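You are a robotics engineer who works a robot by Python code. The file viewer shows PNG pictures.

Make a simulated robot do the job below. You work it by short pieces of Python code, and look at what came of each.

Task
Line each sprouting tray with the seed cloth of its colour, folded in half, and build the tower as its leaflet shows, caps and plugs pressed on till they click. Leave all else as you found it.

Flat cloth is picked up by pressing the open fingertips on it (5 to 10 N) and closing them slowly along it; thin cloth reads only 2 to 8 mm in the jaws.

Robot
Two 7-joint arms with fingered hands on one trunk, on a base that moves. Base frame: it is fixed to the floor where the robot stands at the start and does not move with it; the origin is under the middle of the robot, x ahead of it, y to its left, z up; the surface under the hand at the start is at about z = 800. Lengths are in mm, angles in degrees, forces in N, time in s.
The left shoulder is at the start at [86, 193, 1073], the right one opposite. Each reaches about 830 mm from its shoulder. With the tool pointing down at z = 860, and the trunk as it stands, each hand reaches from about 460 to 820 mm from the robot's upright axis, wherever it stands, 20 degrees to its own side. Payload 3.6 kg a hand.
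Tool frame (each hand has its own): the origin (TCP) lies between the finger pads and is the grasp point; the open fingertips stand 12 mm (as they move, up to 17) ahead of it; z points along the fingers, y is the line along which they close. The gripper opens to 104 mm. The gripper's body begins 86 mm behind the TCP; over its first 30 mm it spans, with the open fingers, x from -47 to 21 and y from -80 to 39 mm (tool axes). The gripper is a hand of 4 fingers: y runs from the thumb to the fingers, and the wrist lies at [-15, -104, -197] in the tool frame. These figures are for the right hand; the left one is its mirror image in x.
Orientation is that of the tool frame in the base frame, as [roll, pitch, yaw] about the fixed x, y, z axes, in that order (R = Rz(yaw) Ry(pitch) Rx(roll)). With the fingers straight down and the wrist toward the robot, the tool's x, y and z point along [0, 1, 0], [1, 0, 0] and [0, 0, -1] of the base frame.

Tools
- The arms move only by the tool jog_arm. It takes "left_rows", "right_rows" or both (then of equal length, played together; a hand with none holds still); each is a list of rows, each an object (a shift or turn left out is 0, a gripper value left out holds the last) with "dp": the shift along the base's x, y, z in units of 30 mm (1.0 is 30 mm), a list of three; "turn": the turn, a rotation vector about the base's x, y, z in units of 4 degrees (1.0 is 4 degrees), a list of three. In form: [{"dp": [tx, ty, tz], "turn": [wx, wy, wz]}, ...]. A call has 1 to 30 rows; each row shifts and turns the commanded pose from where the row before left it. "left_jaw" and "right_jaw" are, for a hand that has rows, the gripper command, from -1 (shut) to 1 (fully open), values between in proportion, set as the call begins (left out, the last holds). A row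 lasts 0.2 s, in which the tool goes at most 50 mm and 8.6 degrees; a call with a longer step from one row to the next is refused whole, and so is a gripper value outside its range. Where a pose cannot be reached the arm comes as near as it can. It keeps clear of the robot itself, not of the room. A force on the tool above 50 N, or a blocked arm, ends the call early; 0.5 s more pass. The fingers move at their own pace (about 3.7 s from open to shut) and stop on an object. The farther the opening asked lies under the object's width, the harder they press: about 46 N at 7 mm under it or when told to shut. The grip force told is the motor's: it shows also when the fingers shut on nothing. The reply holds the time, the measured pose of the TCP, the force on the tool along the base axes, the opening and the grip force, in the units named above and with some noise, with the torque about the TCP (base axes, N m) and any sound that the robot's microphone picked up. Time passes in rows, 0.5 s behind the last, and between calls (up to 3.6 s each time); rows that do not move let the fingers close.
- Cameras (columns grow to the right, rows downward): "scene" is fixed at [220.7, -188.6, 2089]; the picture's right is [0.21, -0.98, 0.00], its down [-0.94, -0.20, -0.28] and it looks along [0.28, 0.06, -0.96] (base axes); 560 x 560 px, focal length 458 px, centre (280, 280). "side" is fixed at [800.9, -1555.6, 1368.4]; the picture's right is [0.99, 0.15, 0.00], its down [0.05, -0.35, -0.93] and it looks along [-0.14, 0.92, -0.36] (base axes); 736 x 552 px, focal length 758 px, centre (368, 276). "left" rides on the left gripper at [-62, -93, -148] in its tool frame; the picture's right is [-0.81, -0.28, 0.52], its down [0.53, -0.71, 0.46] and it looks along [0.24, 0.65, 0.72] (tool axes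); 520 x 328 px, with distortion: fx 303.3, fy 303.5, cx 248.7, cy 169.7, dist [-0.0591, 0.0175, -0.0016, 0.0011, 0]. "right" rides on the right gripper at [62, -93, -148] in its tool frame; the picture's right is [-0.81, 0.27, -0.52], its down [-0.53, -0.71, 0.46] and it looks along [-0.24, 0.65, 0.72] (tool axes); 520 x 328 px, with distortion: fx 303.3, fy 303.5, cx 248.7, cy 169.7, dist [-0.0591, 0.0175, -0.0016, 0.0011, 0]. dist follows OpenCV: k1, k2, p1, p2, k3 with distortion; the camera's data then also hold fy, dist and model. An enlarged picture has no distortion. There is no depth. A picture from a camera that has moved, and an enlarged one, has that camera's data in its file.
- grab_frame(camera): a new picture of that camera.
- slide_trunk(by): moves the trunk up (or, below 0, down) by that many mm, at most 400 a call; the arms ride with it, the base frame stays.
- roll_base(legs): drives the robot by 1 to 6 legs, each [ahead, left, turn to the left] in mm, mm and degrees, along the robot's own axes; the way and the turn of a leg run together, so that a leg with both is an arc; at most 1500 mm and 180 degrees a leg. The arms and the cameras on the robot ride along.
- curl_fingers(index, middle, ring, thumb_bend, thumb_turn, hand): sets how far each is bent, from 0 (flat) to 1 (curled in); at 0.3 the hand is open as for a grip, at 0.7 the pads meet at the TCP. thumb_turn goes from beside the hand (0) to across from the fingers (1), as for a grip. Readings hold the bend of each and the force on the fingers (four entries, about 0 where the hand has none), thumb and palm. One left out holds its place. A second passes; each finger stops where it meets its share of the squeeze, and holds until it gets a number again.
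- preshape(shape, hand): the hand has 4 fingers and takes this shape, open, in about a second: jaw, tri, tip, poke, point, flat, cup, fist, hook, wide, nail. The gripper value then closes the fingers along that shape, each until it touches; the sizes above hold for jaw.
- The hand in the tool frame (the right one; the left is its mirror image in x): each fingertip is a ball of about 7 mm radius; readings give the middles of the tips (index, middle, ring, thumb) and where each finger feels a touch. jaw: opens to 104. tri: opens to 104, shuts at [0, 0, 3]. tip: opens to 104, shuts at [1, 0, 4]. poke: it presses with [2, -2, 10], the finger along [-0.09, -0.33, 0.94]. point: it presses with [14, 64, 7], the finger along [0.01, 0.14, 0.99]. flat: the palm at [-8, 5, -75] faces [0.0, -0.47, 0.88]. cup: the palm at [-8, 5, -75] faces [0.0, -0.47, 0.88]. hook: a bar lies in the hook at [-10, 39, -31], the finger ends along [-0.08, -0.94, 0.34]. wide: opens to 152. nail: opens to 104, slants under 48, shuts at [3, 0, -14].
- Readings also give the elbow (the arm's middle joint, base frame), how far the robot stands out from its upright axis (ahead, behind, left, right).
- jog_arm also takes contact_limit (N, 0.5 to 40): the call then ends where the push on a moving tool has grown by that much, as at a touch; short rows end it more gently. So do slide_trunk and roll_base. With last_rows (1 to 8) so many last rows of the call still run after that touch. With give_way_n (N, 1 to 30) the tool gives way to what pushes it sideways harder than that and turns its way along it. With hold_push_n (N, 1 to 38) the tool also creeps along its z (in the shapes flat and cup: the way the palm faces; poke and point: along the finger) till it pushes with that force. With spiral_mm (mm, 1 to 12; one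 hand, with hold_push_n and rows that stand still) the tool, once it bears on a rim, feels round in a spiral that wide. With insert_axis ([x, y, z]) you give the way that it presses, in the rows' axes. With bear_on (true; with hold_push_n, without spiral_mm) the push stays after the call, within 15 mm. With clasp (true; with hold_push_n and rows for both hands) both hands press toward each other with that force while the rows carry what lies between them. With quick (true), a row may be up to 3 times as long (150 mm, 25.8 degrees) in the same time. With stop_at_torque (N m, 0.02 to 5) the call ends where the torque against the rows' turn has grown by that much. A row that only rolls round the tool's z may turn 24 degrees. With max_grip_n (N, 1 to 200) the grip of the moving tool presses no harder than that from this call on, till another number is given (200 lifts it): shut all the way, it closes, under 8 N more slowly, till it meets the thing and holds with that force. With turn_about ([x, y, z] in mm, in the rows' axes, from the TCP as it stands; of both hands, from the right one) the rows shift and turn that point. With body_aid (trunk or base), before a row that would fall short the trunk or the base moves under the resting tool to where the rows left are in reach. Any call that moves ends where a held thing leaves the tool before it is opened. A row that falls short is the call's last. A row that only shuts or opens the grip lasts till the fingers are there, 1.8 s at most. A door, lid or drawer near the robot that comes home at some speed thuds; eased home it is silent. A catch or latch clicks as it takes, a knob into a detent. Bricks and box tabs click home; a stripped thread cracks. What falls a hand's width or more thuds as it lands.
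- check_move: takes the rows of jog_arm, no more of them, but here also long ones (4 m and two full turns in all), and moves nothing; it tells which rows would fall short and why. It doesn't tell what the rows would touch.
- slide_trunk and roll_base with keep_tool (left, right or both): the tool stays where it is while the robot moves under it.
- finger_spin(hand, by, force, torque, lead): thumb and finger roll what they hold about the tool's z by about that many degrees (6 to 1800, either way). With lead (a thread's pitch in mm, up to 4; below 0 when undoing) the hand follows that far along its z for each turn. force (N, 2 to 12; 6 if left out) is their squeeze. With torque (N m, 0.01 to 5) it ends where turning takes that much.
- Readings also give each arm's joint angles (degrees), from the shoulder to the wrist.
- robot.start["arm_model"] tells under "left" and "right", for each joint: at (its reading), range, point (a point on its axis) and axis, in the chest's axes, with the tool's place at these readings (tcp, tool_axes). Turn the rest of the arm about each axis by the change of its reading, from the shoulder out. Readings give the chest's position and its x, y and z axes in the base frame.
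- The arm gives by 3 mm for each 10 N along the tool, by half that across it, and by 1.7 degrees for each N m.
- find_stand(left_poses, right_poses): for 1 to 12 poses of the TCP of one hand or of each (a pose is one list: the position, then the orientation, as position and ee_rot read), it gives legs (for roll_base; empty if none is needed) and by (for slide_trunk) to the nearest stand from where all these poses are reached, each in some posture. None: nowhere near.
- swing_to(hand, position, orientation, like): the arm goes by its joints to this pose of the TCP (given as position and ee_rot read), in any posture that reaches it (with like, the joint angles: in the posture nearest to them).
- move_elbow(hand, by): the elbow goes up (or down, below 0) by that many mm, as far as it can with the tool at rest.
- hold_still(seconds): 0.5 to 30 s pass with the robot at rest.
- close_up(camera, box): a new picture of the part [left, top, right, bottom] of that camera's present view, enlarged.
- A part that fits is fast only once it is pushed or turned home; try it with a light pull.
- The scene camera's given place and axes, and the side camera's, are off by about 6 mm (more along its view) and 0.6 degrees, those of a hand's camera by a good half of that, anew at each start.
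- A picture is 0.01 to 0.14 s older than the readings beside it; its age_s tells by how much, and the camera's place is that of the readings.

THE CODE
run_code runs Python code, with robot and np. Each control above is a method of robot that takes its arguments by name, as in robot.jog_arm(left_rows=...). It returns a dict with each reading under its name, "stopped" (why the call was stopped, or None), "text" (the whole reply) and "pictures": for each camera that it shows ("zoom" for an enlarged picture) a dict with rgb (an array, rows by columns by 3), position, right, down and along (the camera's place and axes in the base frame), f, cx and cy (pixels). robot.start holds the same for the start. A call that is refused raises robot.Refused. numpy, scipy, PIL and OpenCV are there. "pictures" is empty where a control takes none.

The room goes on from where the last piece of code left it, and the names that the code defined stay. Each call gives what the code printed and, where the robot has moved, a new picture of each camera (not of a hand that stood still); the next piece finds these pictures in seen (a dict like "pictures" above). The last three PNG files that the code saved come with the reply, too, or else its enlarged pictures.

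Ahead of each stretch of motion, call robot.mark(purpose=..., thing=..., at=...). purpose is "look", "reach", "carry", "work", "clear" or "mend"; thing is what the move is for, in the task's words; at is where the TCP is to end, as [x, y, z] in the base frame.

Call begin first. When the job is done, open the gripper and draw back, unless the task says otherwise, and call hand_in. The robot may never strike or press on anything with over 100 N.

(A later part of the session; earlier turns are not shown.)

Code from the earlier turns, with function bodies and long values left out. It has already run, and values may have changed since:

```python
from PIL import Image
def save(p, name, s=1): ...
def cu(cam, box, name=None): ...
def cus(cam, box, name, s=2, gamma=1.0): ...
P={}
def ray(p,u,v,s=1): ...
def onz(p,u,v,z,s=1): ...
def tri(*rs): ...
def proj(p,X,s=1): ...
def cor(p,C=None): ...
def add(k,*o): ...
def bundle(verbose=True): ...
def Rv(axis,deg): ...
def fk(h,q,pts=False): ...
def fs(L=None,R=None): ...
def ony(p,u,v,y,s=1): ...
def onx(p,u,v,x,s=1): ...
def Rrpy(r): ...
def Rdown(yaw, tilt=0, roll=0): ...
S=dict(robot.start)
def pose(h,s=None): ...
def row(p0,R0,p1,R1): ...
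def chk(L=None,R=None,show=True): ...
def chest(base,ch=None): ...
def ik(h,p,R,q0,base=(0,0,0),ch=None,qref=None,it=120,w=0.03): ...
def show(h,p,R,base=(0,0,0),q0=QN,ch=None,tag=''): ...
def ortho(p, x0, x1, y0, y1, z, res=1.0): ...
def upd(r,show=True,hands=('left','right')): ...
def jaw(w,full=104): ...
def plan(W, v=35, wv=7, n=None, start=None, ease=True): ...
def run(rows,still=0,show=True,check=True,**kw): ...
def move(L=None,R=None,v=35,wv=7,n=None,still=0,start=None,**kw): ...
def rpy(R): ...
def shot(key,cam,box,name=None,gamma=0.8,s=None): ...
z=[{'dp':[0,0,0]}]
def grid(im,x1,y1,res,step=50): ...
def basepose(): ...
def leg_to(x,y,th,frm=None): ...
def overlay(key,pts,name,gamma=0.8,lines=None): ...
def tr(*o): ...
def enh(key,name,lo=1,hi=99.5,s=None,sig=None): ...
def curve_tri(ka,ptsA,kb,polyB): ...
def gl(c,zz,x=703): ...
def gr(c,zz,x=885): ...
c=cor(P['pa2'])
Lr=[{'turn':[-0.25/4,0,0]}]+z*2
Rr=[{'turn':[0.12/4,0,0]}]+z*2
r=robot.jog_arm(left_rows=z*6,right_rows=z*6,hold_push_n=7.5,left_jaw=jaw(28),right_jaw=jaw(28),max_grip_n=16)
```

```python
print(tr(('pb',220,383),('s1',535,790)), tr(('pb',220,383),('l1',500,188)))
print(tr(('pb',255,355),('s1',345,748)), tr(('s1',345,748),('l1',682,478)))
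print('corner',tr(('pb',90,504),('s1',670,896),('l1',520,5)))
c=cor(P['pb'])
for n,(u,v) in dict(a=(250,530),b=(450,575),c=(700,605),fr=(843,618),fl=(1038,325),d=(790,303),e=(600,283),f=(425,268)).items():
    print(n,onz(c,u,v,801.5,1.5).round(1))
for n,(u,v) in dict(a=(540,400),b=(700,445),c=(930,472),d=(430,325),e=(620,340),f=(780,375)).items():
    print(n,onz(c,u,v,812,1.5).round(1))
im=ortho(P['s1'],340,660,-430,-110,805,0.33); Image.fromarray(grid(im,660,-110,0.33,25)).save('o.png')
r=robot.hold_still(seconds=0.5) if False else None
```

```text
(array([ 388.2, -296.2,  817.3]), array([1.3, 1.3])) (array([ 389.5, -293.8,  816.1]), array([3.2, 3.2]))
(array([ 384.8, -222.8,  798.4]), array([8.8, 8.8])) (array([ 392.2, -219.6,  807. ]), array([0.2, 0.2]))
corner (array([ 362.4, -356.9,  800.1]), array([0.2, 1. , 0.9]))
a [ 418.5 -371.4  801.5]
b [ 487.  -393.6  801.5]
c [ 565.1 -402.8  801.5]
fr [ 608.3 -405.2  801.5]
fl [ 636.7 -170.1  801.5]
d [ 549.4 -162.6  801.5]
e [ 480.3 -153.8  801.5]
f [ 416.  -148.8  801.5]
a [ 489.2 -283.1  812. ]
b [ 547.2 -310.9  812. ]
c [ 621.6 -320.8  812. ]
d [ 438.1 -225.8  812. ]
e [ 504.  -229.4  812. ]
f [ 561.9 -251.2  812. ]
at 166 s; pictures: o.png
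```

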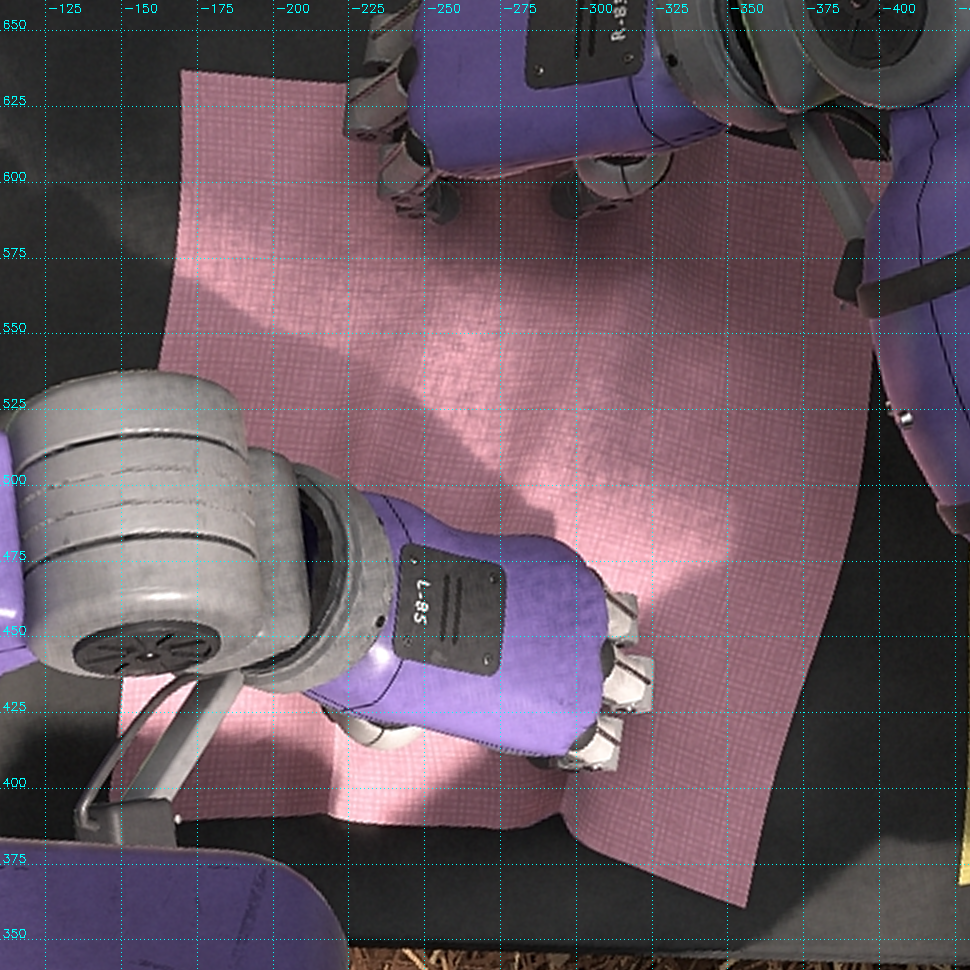

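```python
robot.mark(purpose='mend',thing='pink seed cloth',at=[423,-261,812])
RL=Rv([1,0,0],-0.25)@Rdown(-5); RR=Rv([1,0,0],0.12)@Rdown(175)
r=move(L=[([422,-262,831],RL)],R=[([595,-283,831],RR)],n=2,show=False)
r=move(L=[([423,-261,830],RL)],R=[([594,-286.5,830],RR)],n=2,still=3,left_jaw=jaw(74),right_jaw=jaw(74),show=False)
print(S['left_width'],S['right_width'])
r=move(L=[([423,-261,814],RL)],R=[([594,-286.5,814],RR)],n=4,show=False)
r=robot.jog_arm(left_rows=z*4,right_rows=z*4,hold_push_n=5.5); upd(r)
print(S['left_fingertips'],S['right_fingertips'])
shot('pb','side',[215,255,405,365],'sd.png')
shot('s1','scene',[255,250,400,385])
im=ortho(P['s1'],340,660,-430,-110,805,0.33); Image.fromarray(grid(im,660,-110,0.33,25)).save('o.png')
```

```text
76.6 76.2
left [ 422.9 -261.   812.8] [180.   -0.3  -4.9] F [ 0.1 -0.8  6.7] T [0.26, 0.0, -0.02] w 41.0 g 0.8 ff [0.0, 0.1, 0.0, 0.1, 0.0, 0.0] q [98, 19, -73, 105, 76, -68, -14] elb [381.0, 118.0, 951.0]
right [ 593.6 -286.   812.6] [179.7  -0.3 175.4] F [-0.3  0.1  6.1] T [-0.13, -0.03, -0.02] w 43.8 g 1.1 ff [0.0, 0.0, 0.0, 0.0, 0.1, 0.0] q [95, 32, -49, 71, 90, -84, -59] elb [333.0, -486.0, 957.0]
t 170.5 base [9.4, -134.2, -2.0] chest [75.9, -137.9, 1085.5] stopped None
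  >> left_mean force [0.24, -0.46, 4.8]
  >> right_mean force [-0.19, -0.02, 4.12]
  >> left joints allow a turn about the tool's z of [120.0, -160.0]
  >> right joints allow a turn about the tool's z of [230.0, -50.0]
[[-5.9, 26.8, 3.8], [10.6, 26.1, 3.1], [27.0, 21.7, -0.8], [-0.1, -25.8, 1.5]] [[6.4, 29.6, 4.3], [-11.1, 28.9, 3.9], [-28.1, 24.4, -0.4], [-0.2, -27.1, 3.1]]
at 170 s; pictures: scene, right, left, side, sd.png, o.png
```

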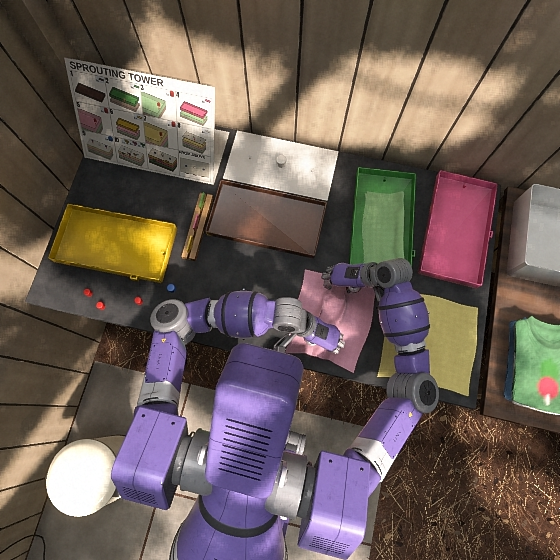

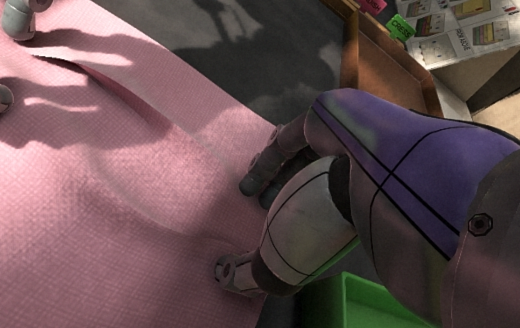

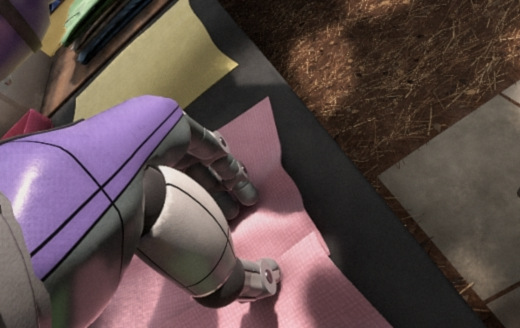

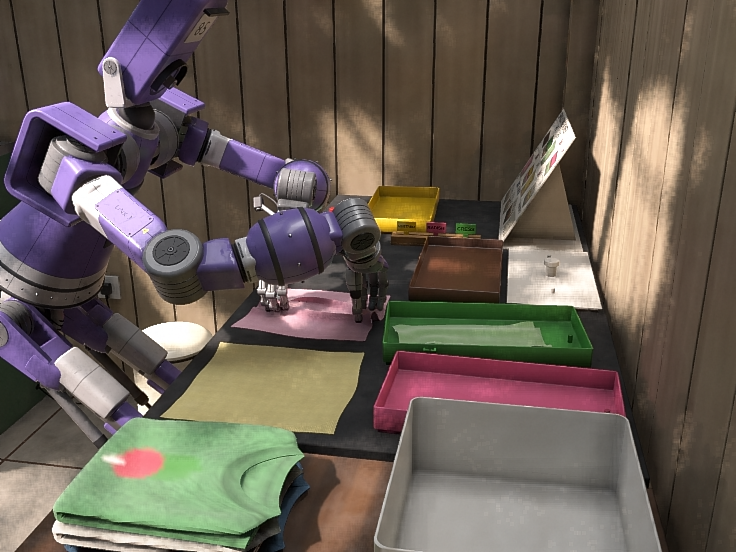

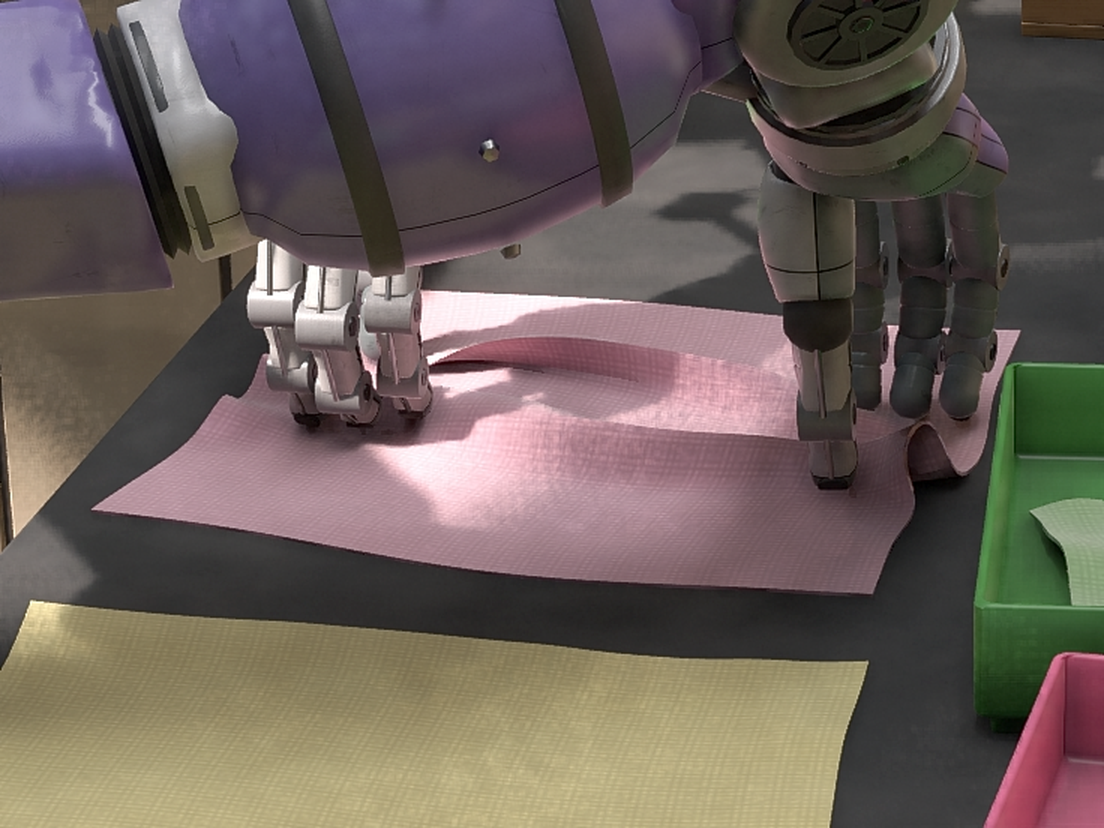

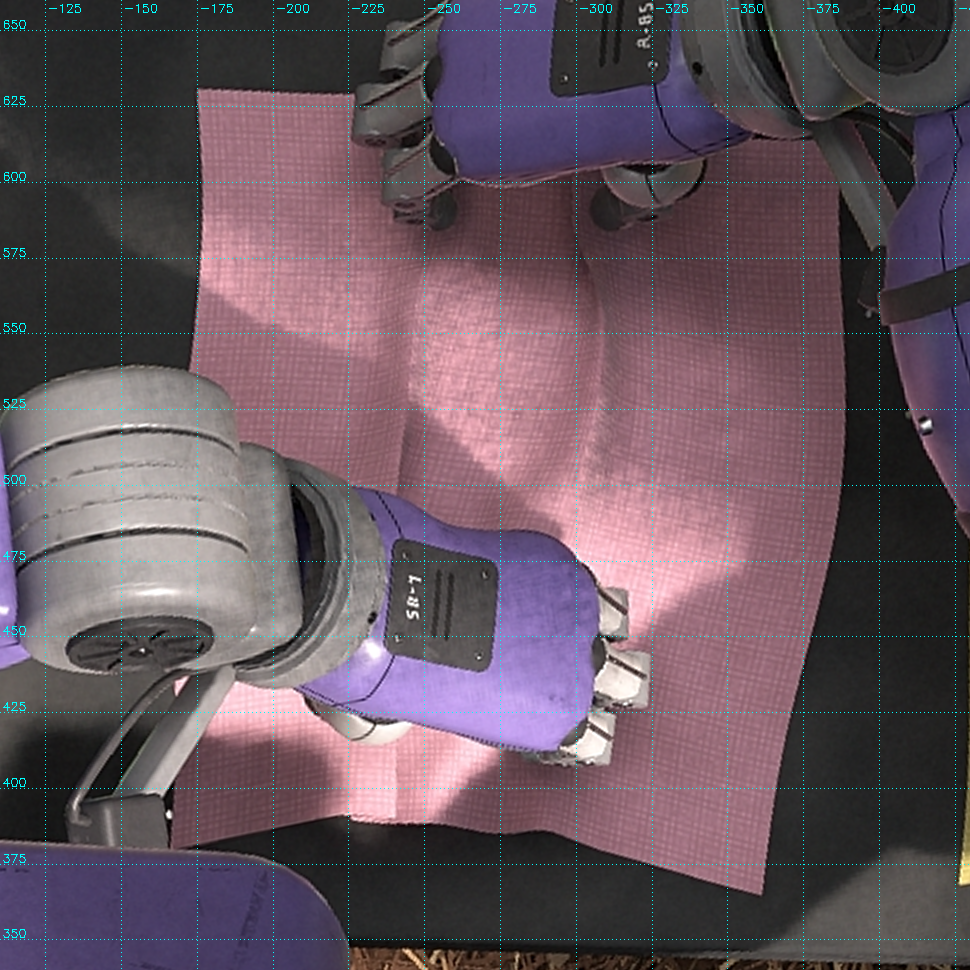

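```python
r=robot.grab_frame(camera='left'); print(r['text'][:1500]); print([k for k in r])
shot('l1','left',[150,100,400,328],'l.png',gamma=0.7)
shot('r1','right',[0,0,400,328],'r.png',gamma=0.6)
shot('pb','side',[215,255,405,365],'sd.png')
```

```text
taken
['stopped', 'text', 'taken', 'pictures']
at 170 s; pictures: l.png, r.png, sd.png
```

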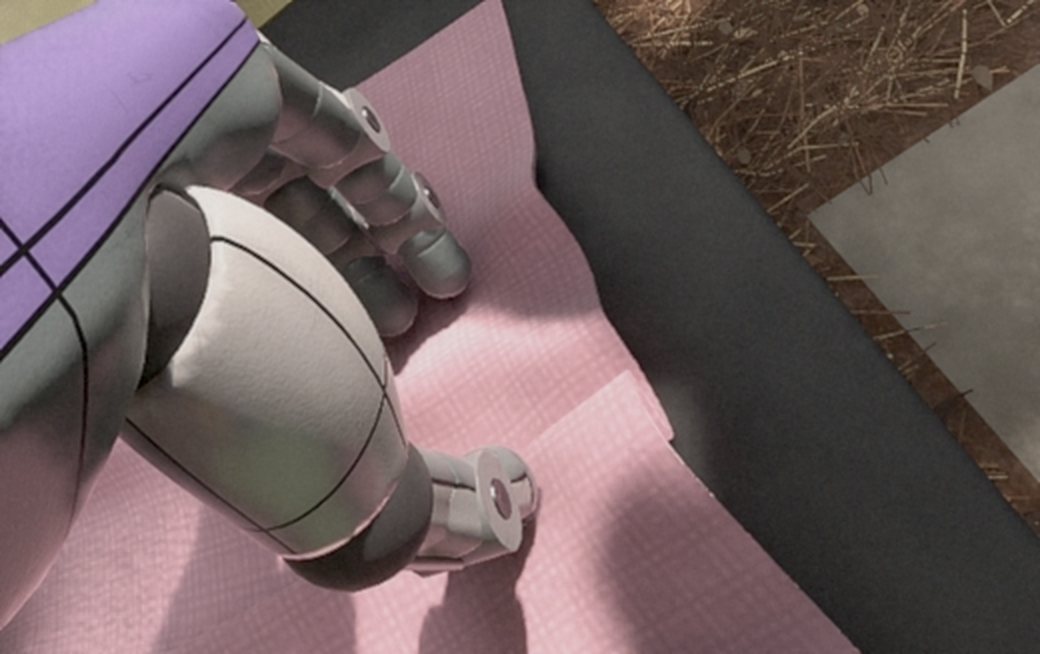

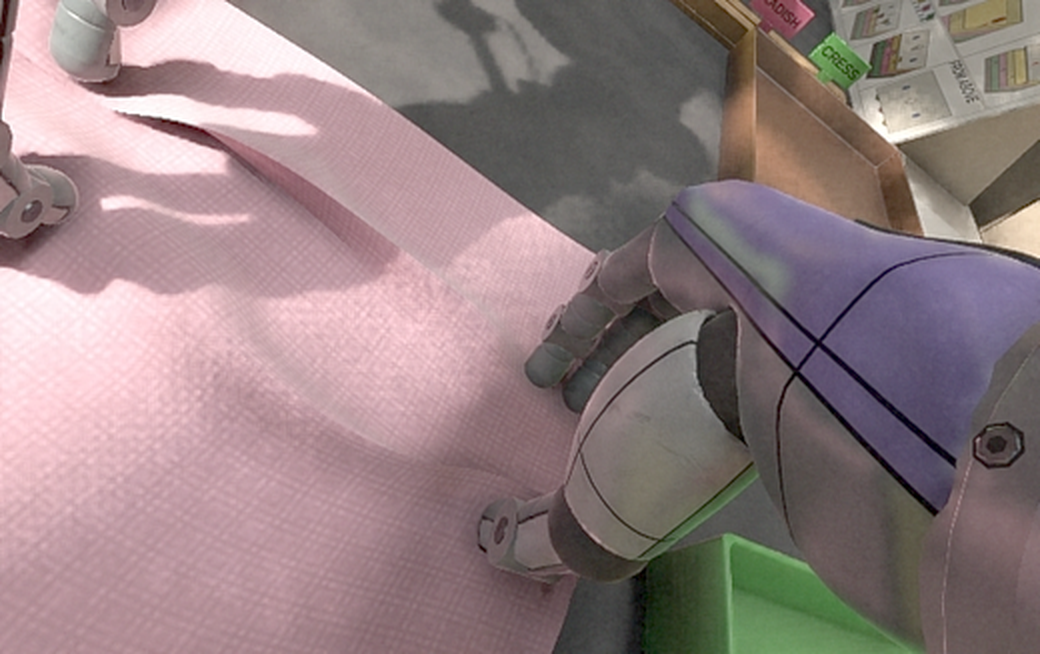

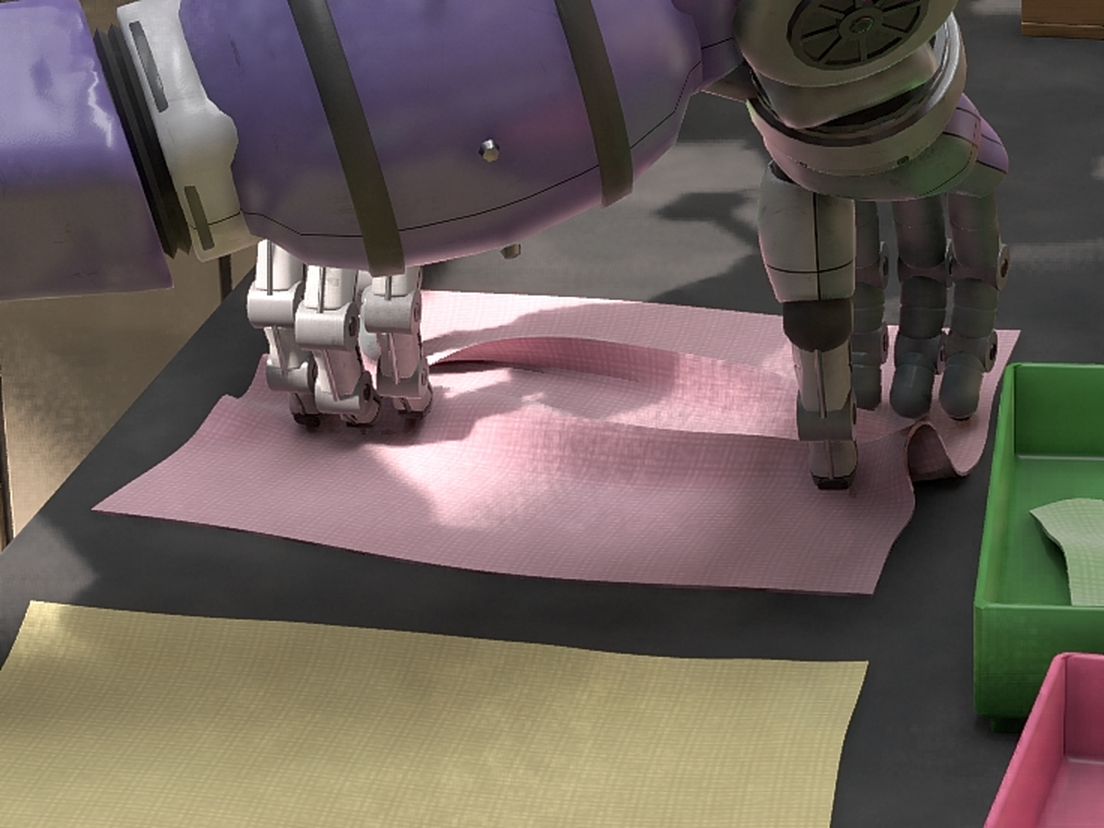

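```python
robot.mark(purpose='mend',thing='pink seed cloth',at=[423,-258,812])
Lr=[{'turn':[0.4/4,0,0]}]+[{'dp':[0,0.5/30,0]}]*6+z*3; Rr=[{'turn':[0.1/4,0,0]}]+z*9
r=robot.jog_arm(left_rows=Lr,right_rows=Rr,hold_push_n=7,left_jaw=jaw(92),right_jaw=jaw(1),max_grip_n=16); upd(r)
print(S['left_fingertips'],S['right_fingertips'])
shot('pb','side',[215,255,405,365],'sd.png')
shot('s1','scene',[255,250,400,385])
im=ortho(P['s1'],340,660,-430,-110,805,0.33); Image.fromarray(grid(im,660,-110,0.33,25)).save('o.png')
shot('l1','left',[150,100,400,328],'l.png',gamma=0.7)
```

```text
left [ 422.9 -258.1  812.8] [179.9  -0.4  -4.9] F [ 0.7 -1.6  4. ] T [0.07, -0.03, -0.01] w 81.4 g 1.3 ff [0.0, 0.0, 0.1, 0.0, 0.0, 0.0] q [98, 19, -72, 106, 76, -68, -14] elb [379.9, 120.0, 951.0]
right [ 593.7 -284.5  811.2] [179.2  -0.2 175.4] F [1.1 3.  7.2] T [0.13, -0.08, 0.0] w 11.4 g 16.3 ff [0.1, 0.0, 0.1, 0.0, 0.1, 0.1] q [95, 32, -48, 71, 91, -84, -59] elb [332.0, -486.0, 956.0]
t 173.0 base [9.4, -134.2, -2.0] chest [76.2, -137.9, 1085.4] stopped None
  >> left_mean force [0.39, -0.25, 7.06]
  >> right_mean force [-0.53, 3.54, 7.93]
  >> left joints allow a turn about the tool's z of [120.0, -170.0]
  >> right joints allow a turn about the tool's z of [230.0, -50.0]
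[[-6.3, 44.9, 6.1], [10.9, 47.1, 3.6], [27.2, 44.0, 0.1], [0.6, -40.8, 3.3]] [[6.4, 11.2, 2.7], [-11.8, 11.0, 3.2], [-28.1, 8.5, -0.2], [1.4, -2.3, -0.7]]
at 173 s; pictures: scene, right, left, side, sd.png, o.png, l.png
```

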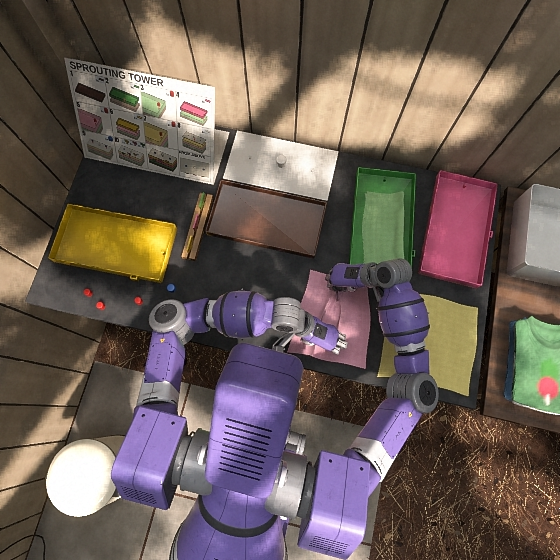

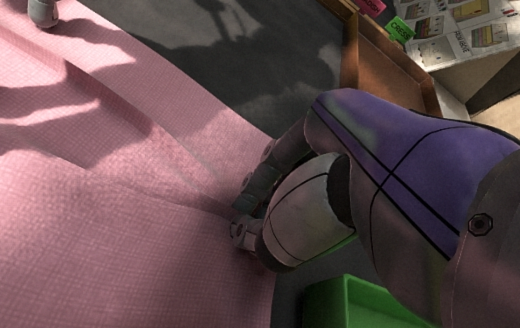

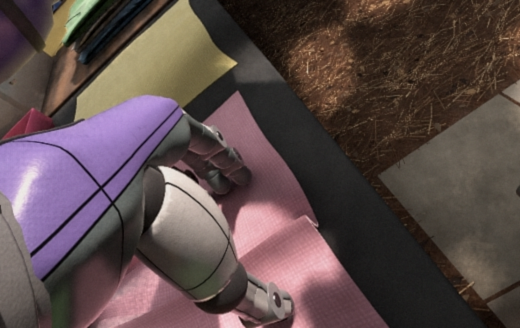

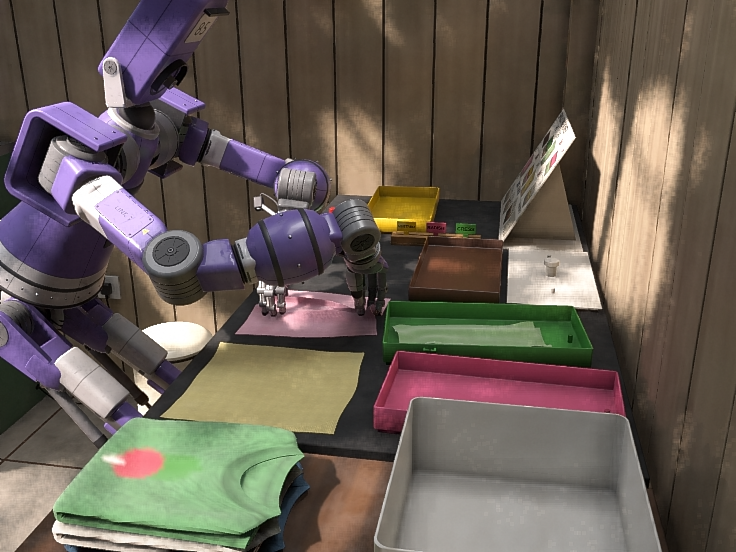

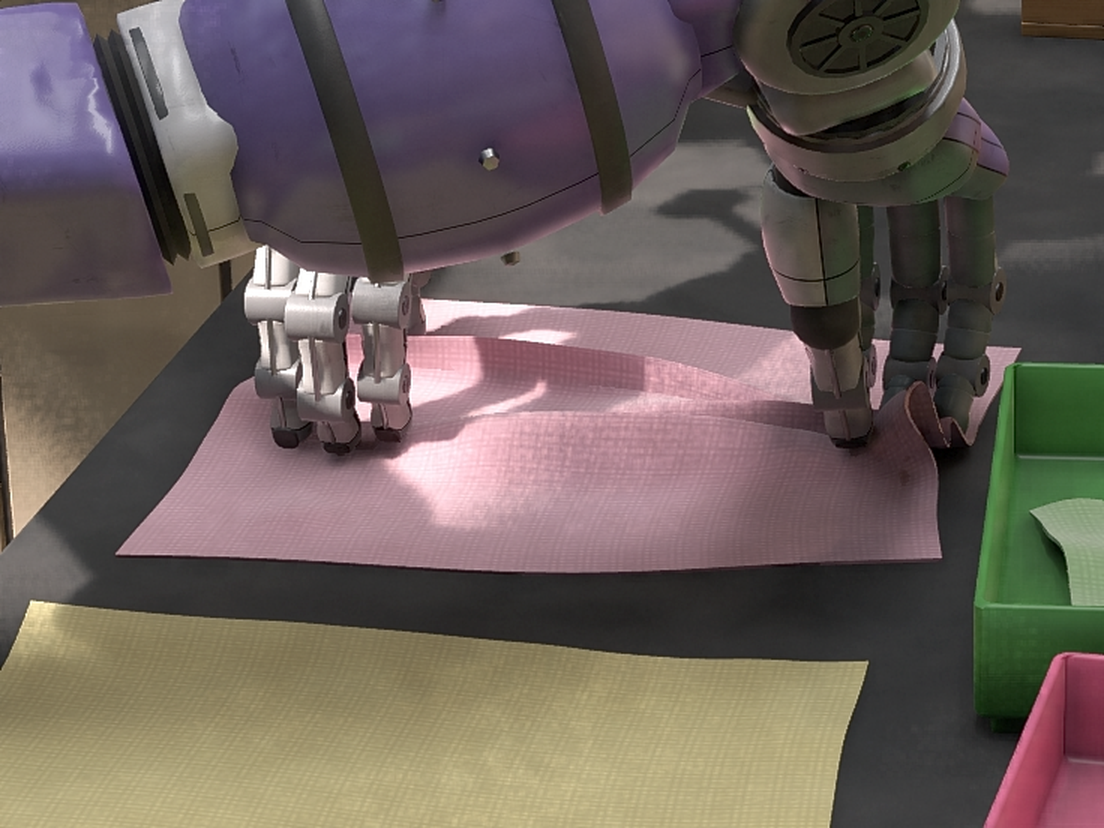

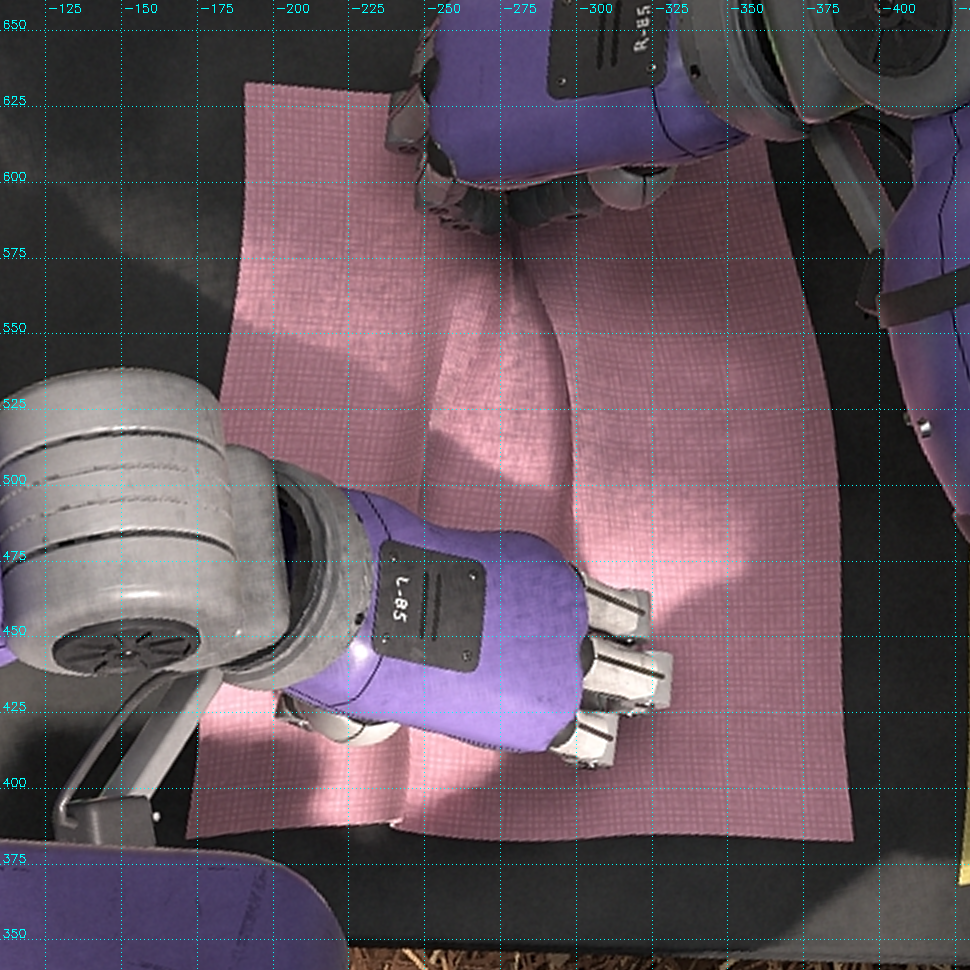

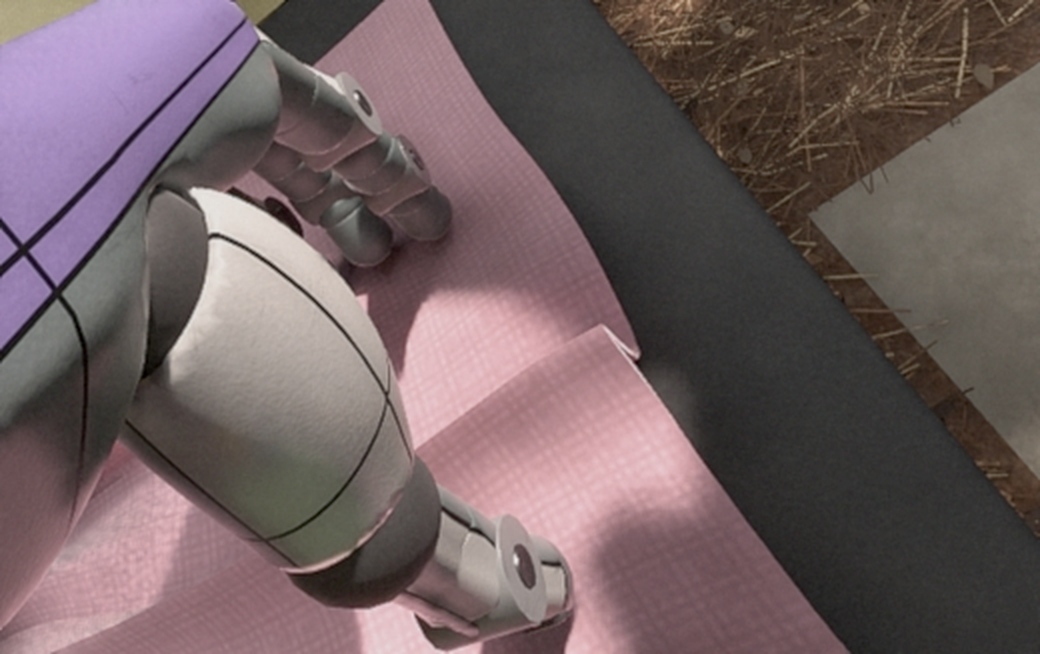

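```python
shot('r1','right',[130,130,330,290],'r.png',gamma=0.55)
shot('p2','side',[335,285,400,335],'sd.png',gamma=0.6)
shot('s2','scene',[310,265,360,315],'s.png',gamma=0.6)
```

```text
at 173 s; pictures: r.png, sd.png, s.png
```

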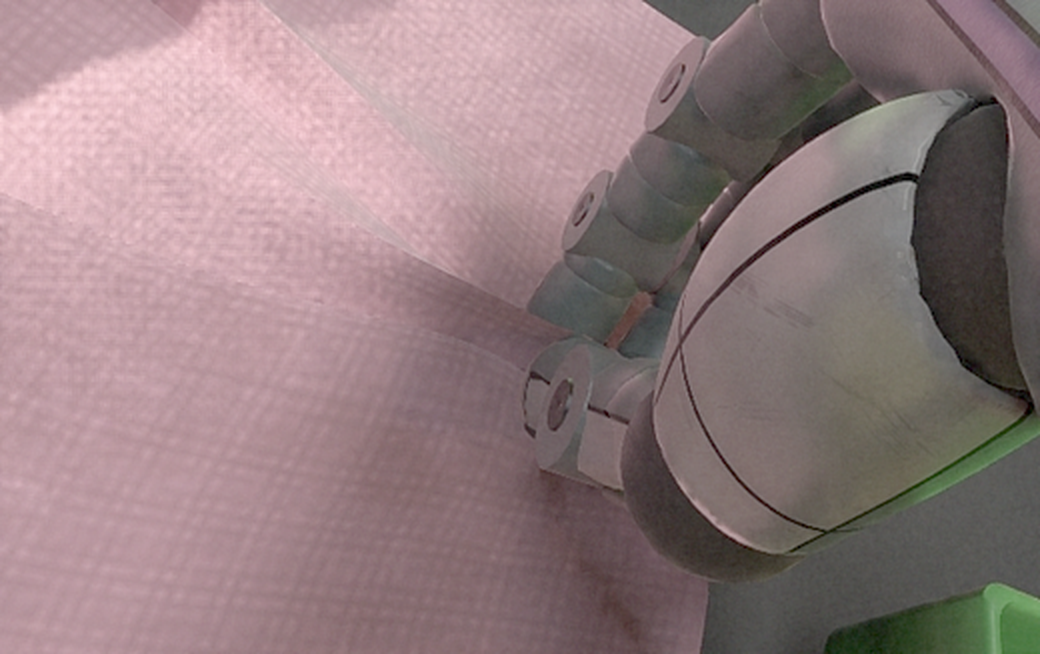

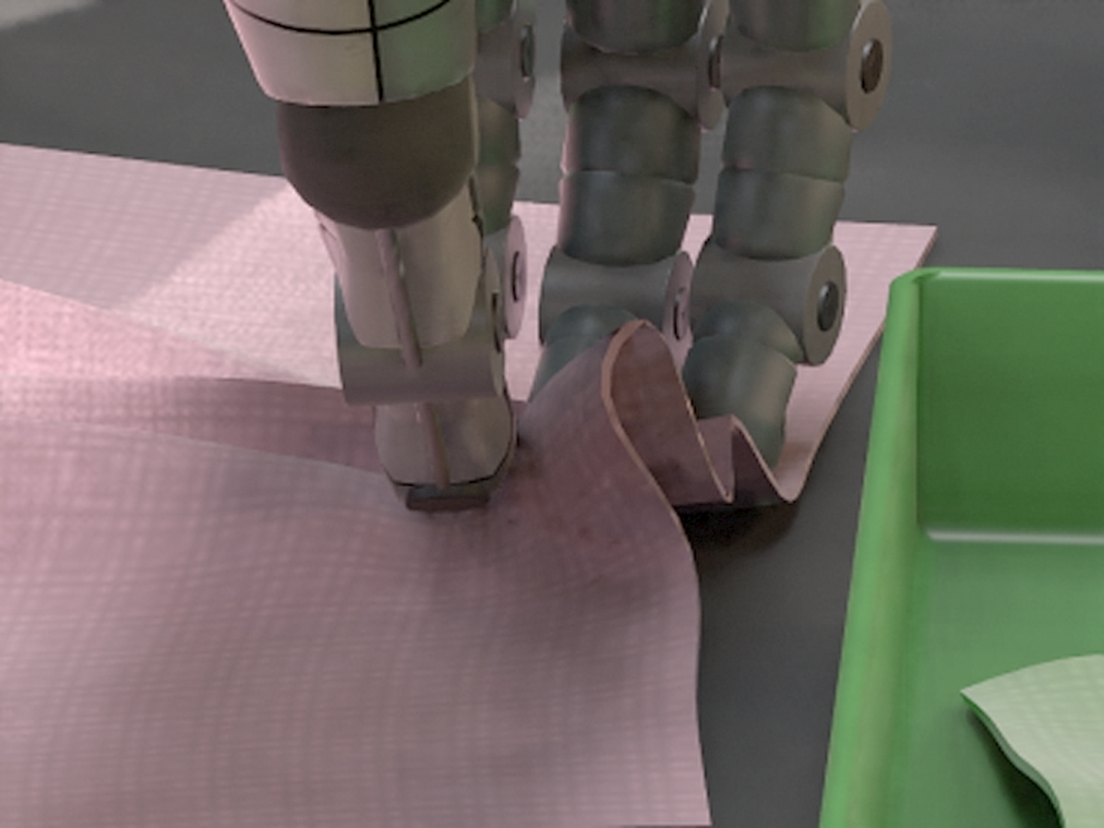

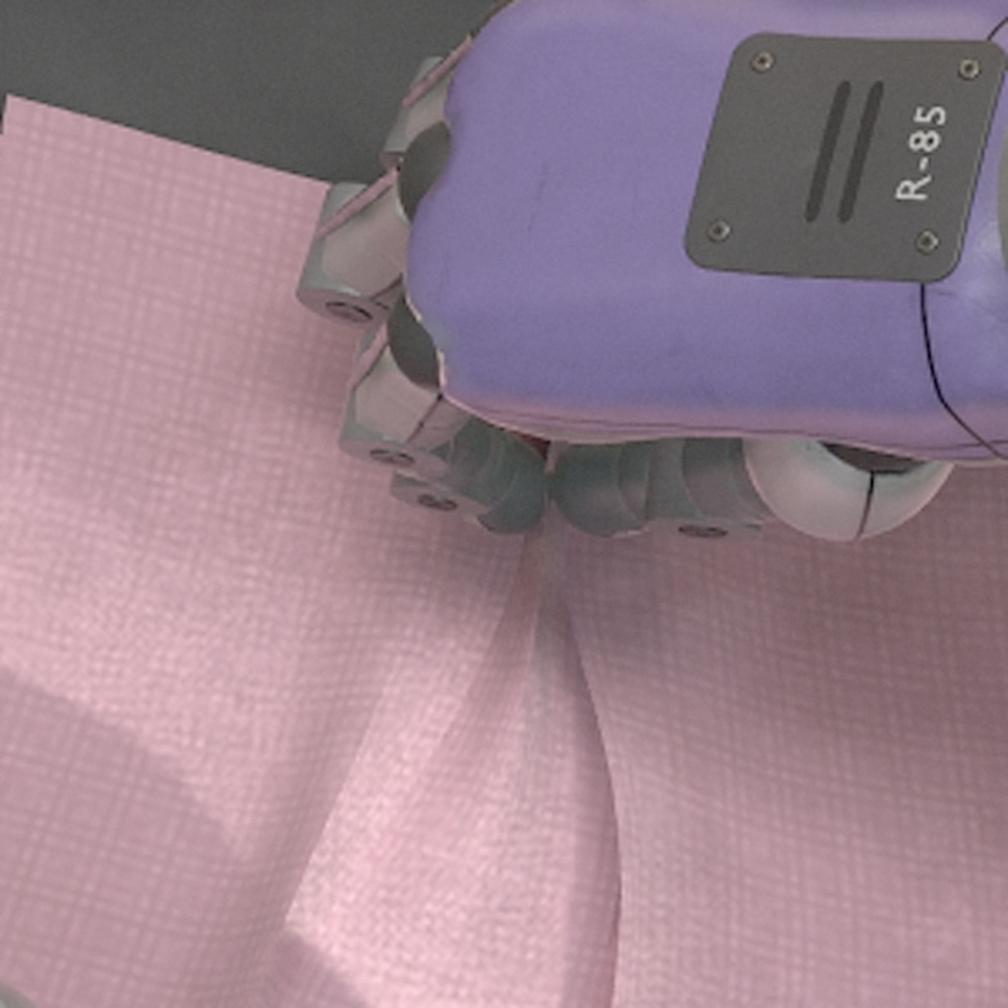

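```python
Lr=[{'turn':[-3.0/4,0,0],'dp':[0,0,2.0/30]}]+[{'dp':[0,6/30,0]}]*6
r=robot.jog_arm(left_rows=Lr,hold_push_n=4,left_jaw=jaw(80)); upd(r)
print(S['left_fingertips'])
shot('pb','side',[215,255,405,365],'sd.png')
shot('s1','scene',[255,250,400,385])
im=ortho(P['s1'],340,660,-430,-110,805,0.33); Image.fromarray(grid(im,660,-110,0.33,25)).save('o.png')
```

```text
left [ 423.3 -223.3  813.6] [177.3  -0.9  -4.9] F [ 0.8 -3.5  4.5] T [0.22, -0.06, -0.06] w 79.8 g 0.0 ff [0.0, 0.1, 0.0, 0.1, 0.0, 0.1] q [96, 27, -70, 111, 79, -66, -17] elb [365.0, 160.0, 945.0]
right [ 593.7 -284.8  811.6] [179.2  -0.1 175.4] F [0.8 2.5 8.3] T [0.12, -0.06, 0.01] w 9.1 g 16.3 ff [0.0, 0.1, 0.0, 0.0, 0.0, 0.0] q [95, 32, -48, 71, 91, -84, -59] elb [332.0, -486.0, 956.0]
t 175.0 base [9.4, -134.2, -2.0] chest [76.0, -137.9, 1085.5] stopped None
  >> left joints allow a turn about the tool's z of [170.0, -160.0]
[[-6.5, 47.6, 4.2], [11.1, 47.6, 4.3], [26.9, 46.5, -0.4], [1.3, -47.3, 3.6]]
at 175 s; pictures: scene, left, side, sd.png, o.png
```

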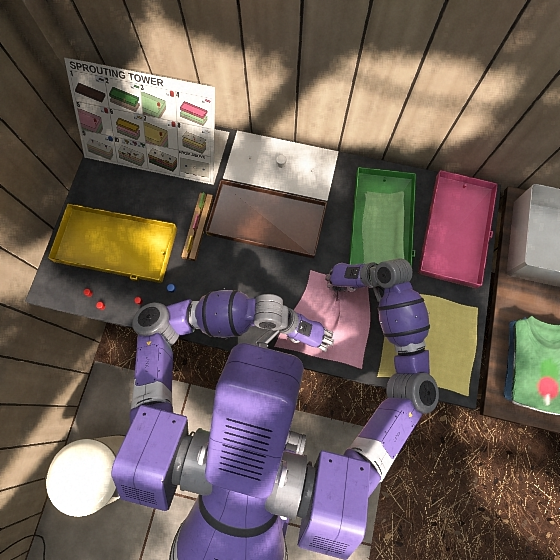

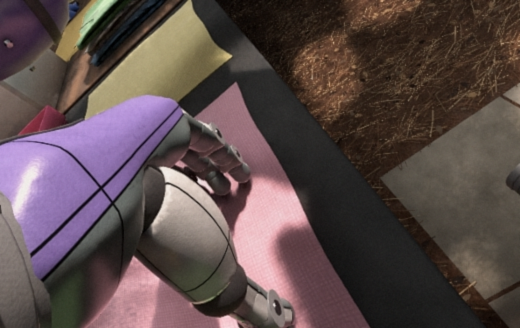

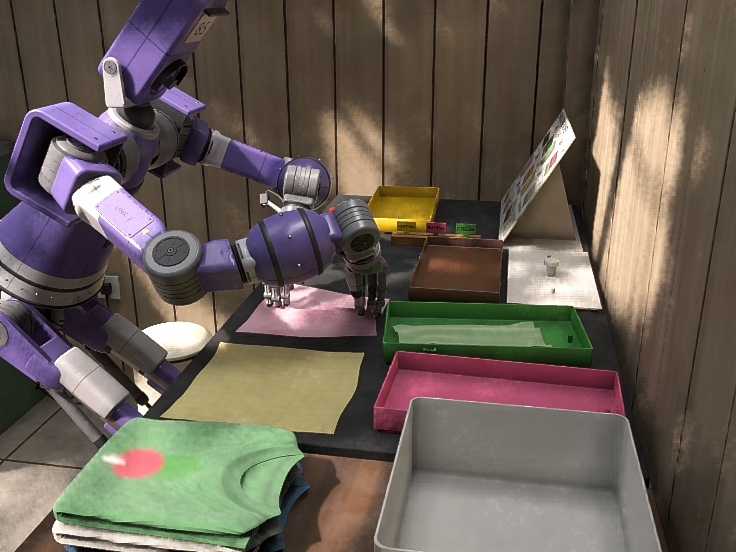

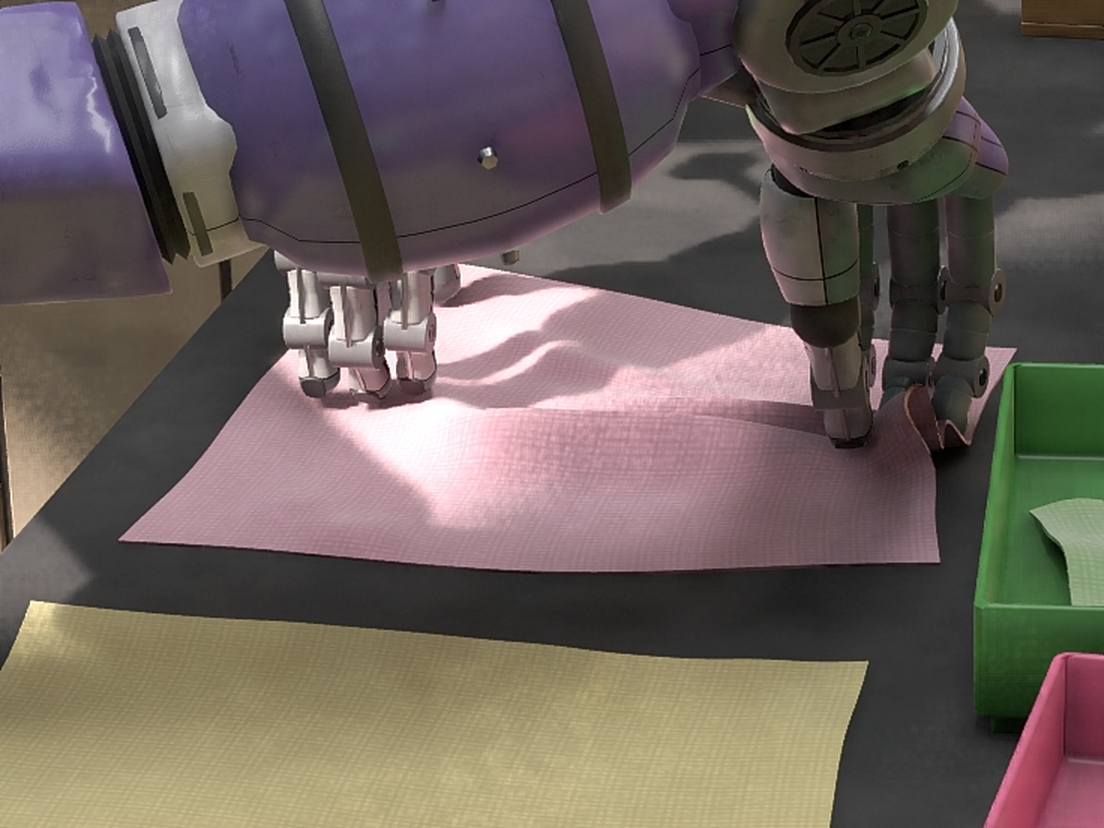

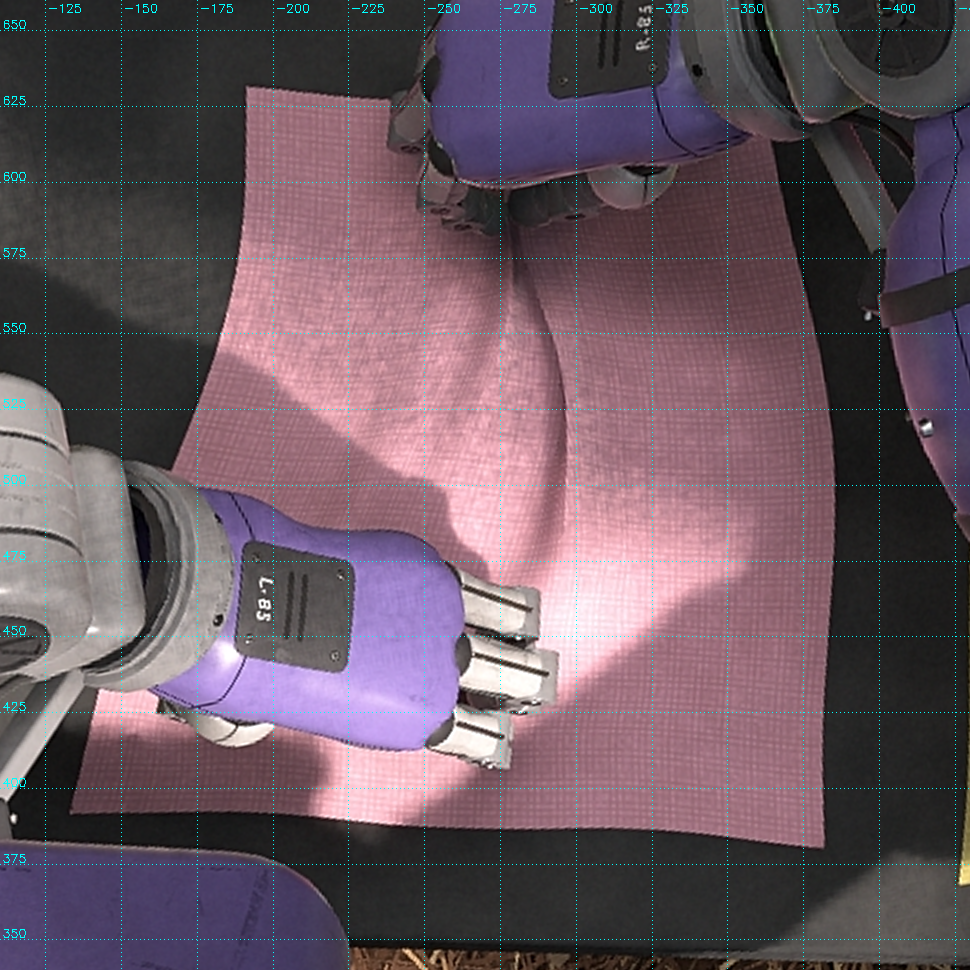

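```python
robot.mark(purpose='reach',thing='pink seed cloth',at=[424,-261,812])
RL=Rv([1,0,0],-0.45)@Rdown(-5)
r=move(L=[([423.5,-225,822],RL)],n=1,left_jaw=jaw(80),show=False)
r=move(L=[([424,-252,823],RL),([424,-261,820],RL),([424,-261,814],RL)],n=6,left_jaw=jaw(56),show=False)
print(S['left_width'])
r=robot.jog_arm(left_rows=z*5,hold_push_n=7.5,left_jaw=jaw(56)); upd(r)
print(S['left_fingertips'])
shot('s1','scene',[255,250,400,385])
im=ortho(P['s1'],340,660,-430,-110,805,0.33); Image.fromarray(grid(im,660,-110,0.33,25)).save('o.png')
```

```text
56.2
left [ 424.3 -261.6  812.2] [179.4  -0.3  -4.9] F [0.1 1.  7.4] T [-0.12, 0.01, 0.01] w 55.2 g 0.1 ff [0.0, 0.0, 0.1, 0.0, 0.0, 0.0] q [98, 19, -72, 105, 76, -68, -14] elb [379.0, 117.0, 947.0]
right [ 593.7 -284.7  811.6] [179.3  -0.1 175.4] F [1.1 1.9 8.2] T [0.09, -0.06, 0.01] w 9.1 g 15.8 ff [0.0, 0.0, 0.1, 0.1, 0.0, 0.1] q [95, 32, -48, 71, 91, -84, -59] elb [332.0, -486.0, 956.0]
t 179.3 base [9.4, -134.2, -2.0] chest [75.9, -137.5, 1085.5] stopped None
  >> left_mean force [-0.01, 0.33, 6.65]
  >> right_mean force [0.95, 2.24, 8.08]
  >> left joints allow a turn about the tool's z of [120.0, -160.0]
[[-6.4, 33.6, 3.5], [10.5, 34.5, 4.5], [27.4, 35.9, 0.3], [0.3, -35.8, 2.5]]
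at 179 s; pictures: scene, left, side, o.png
```

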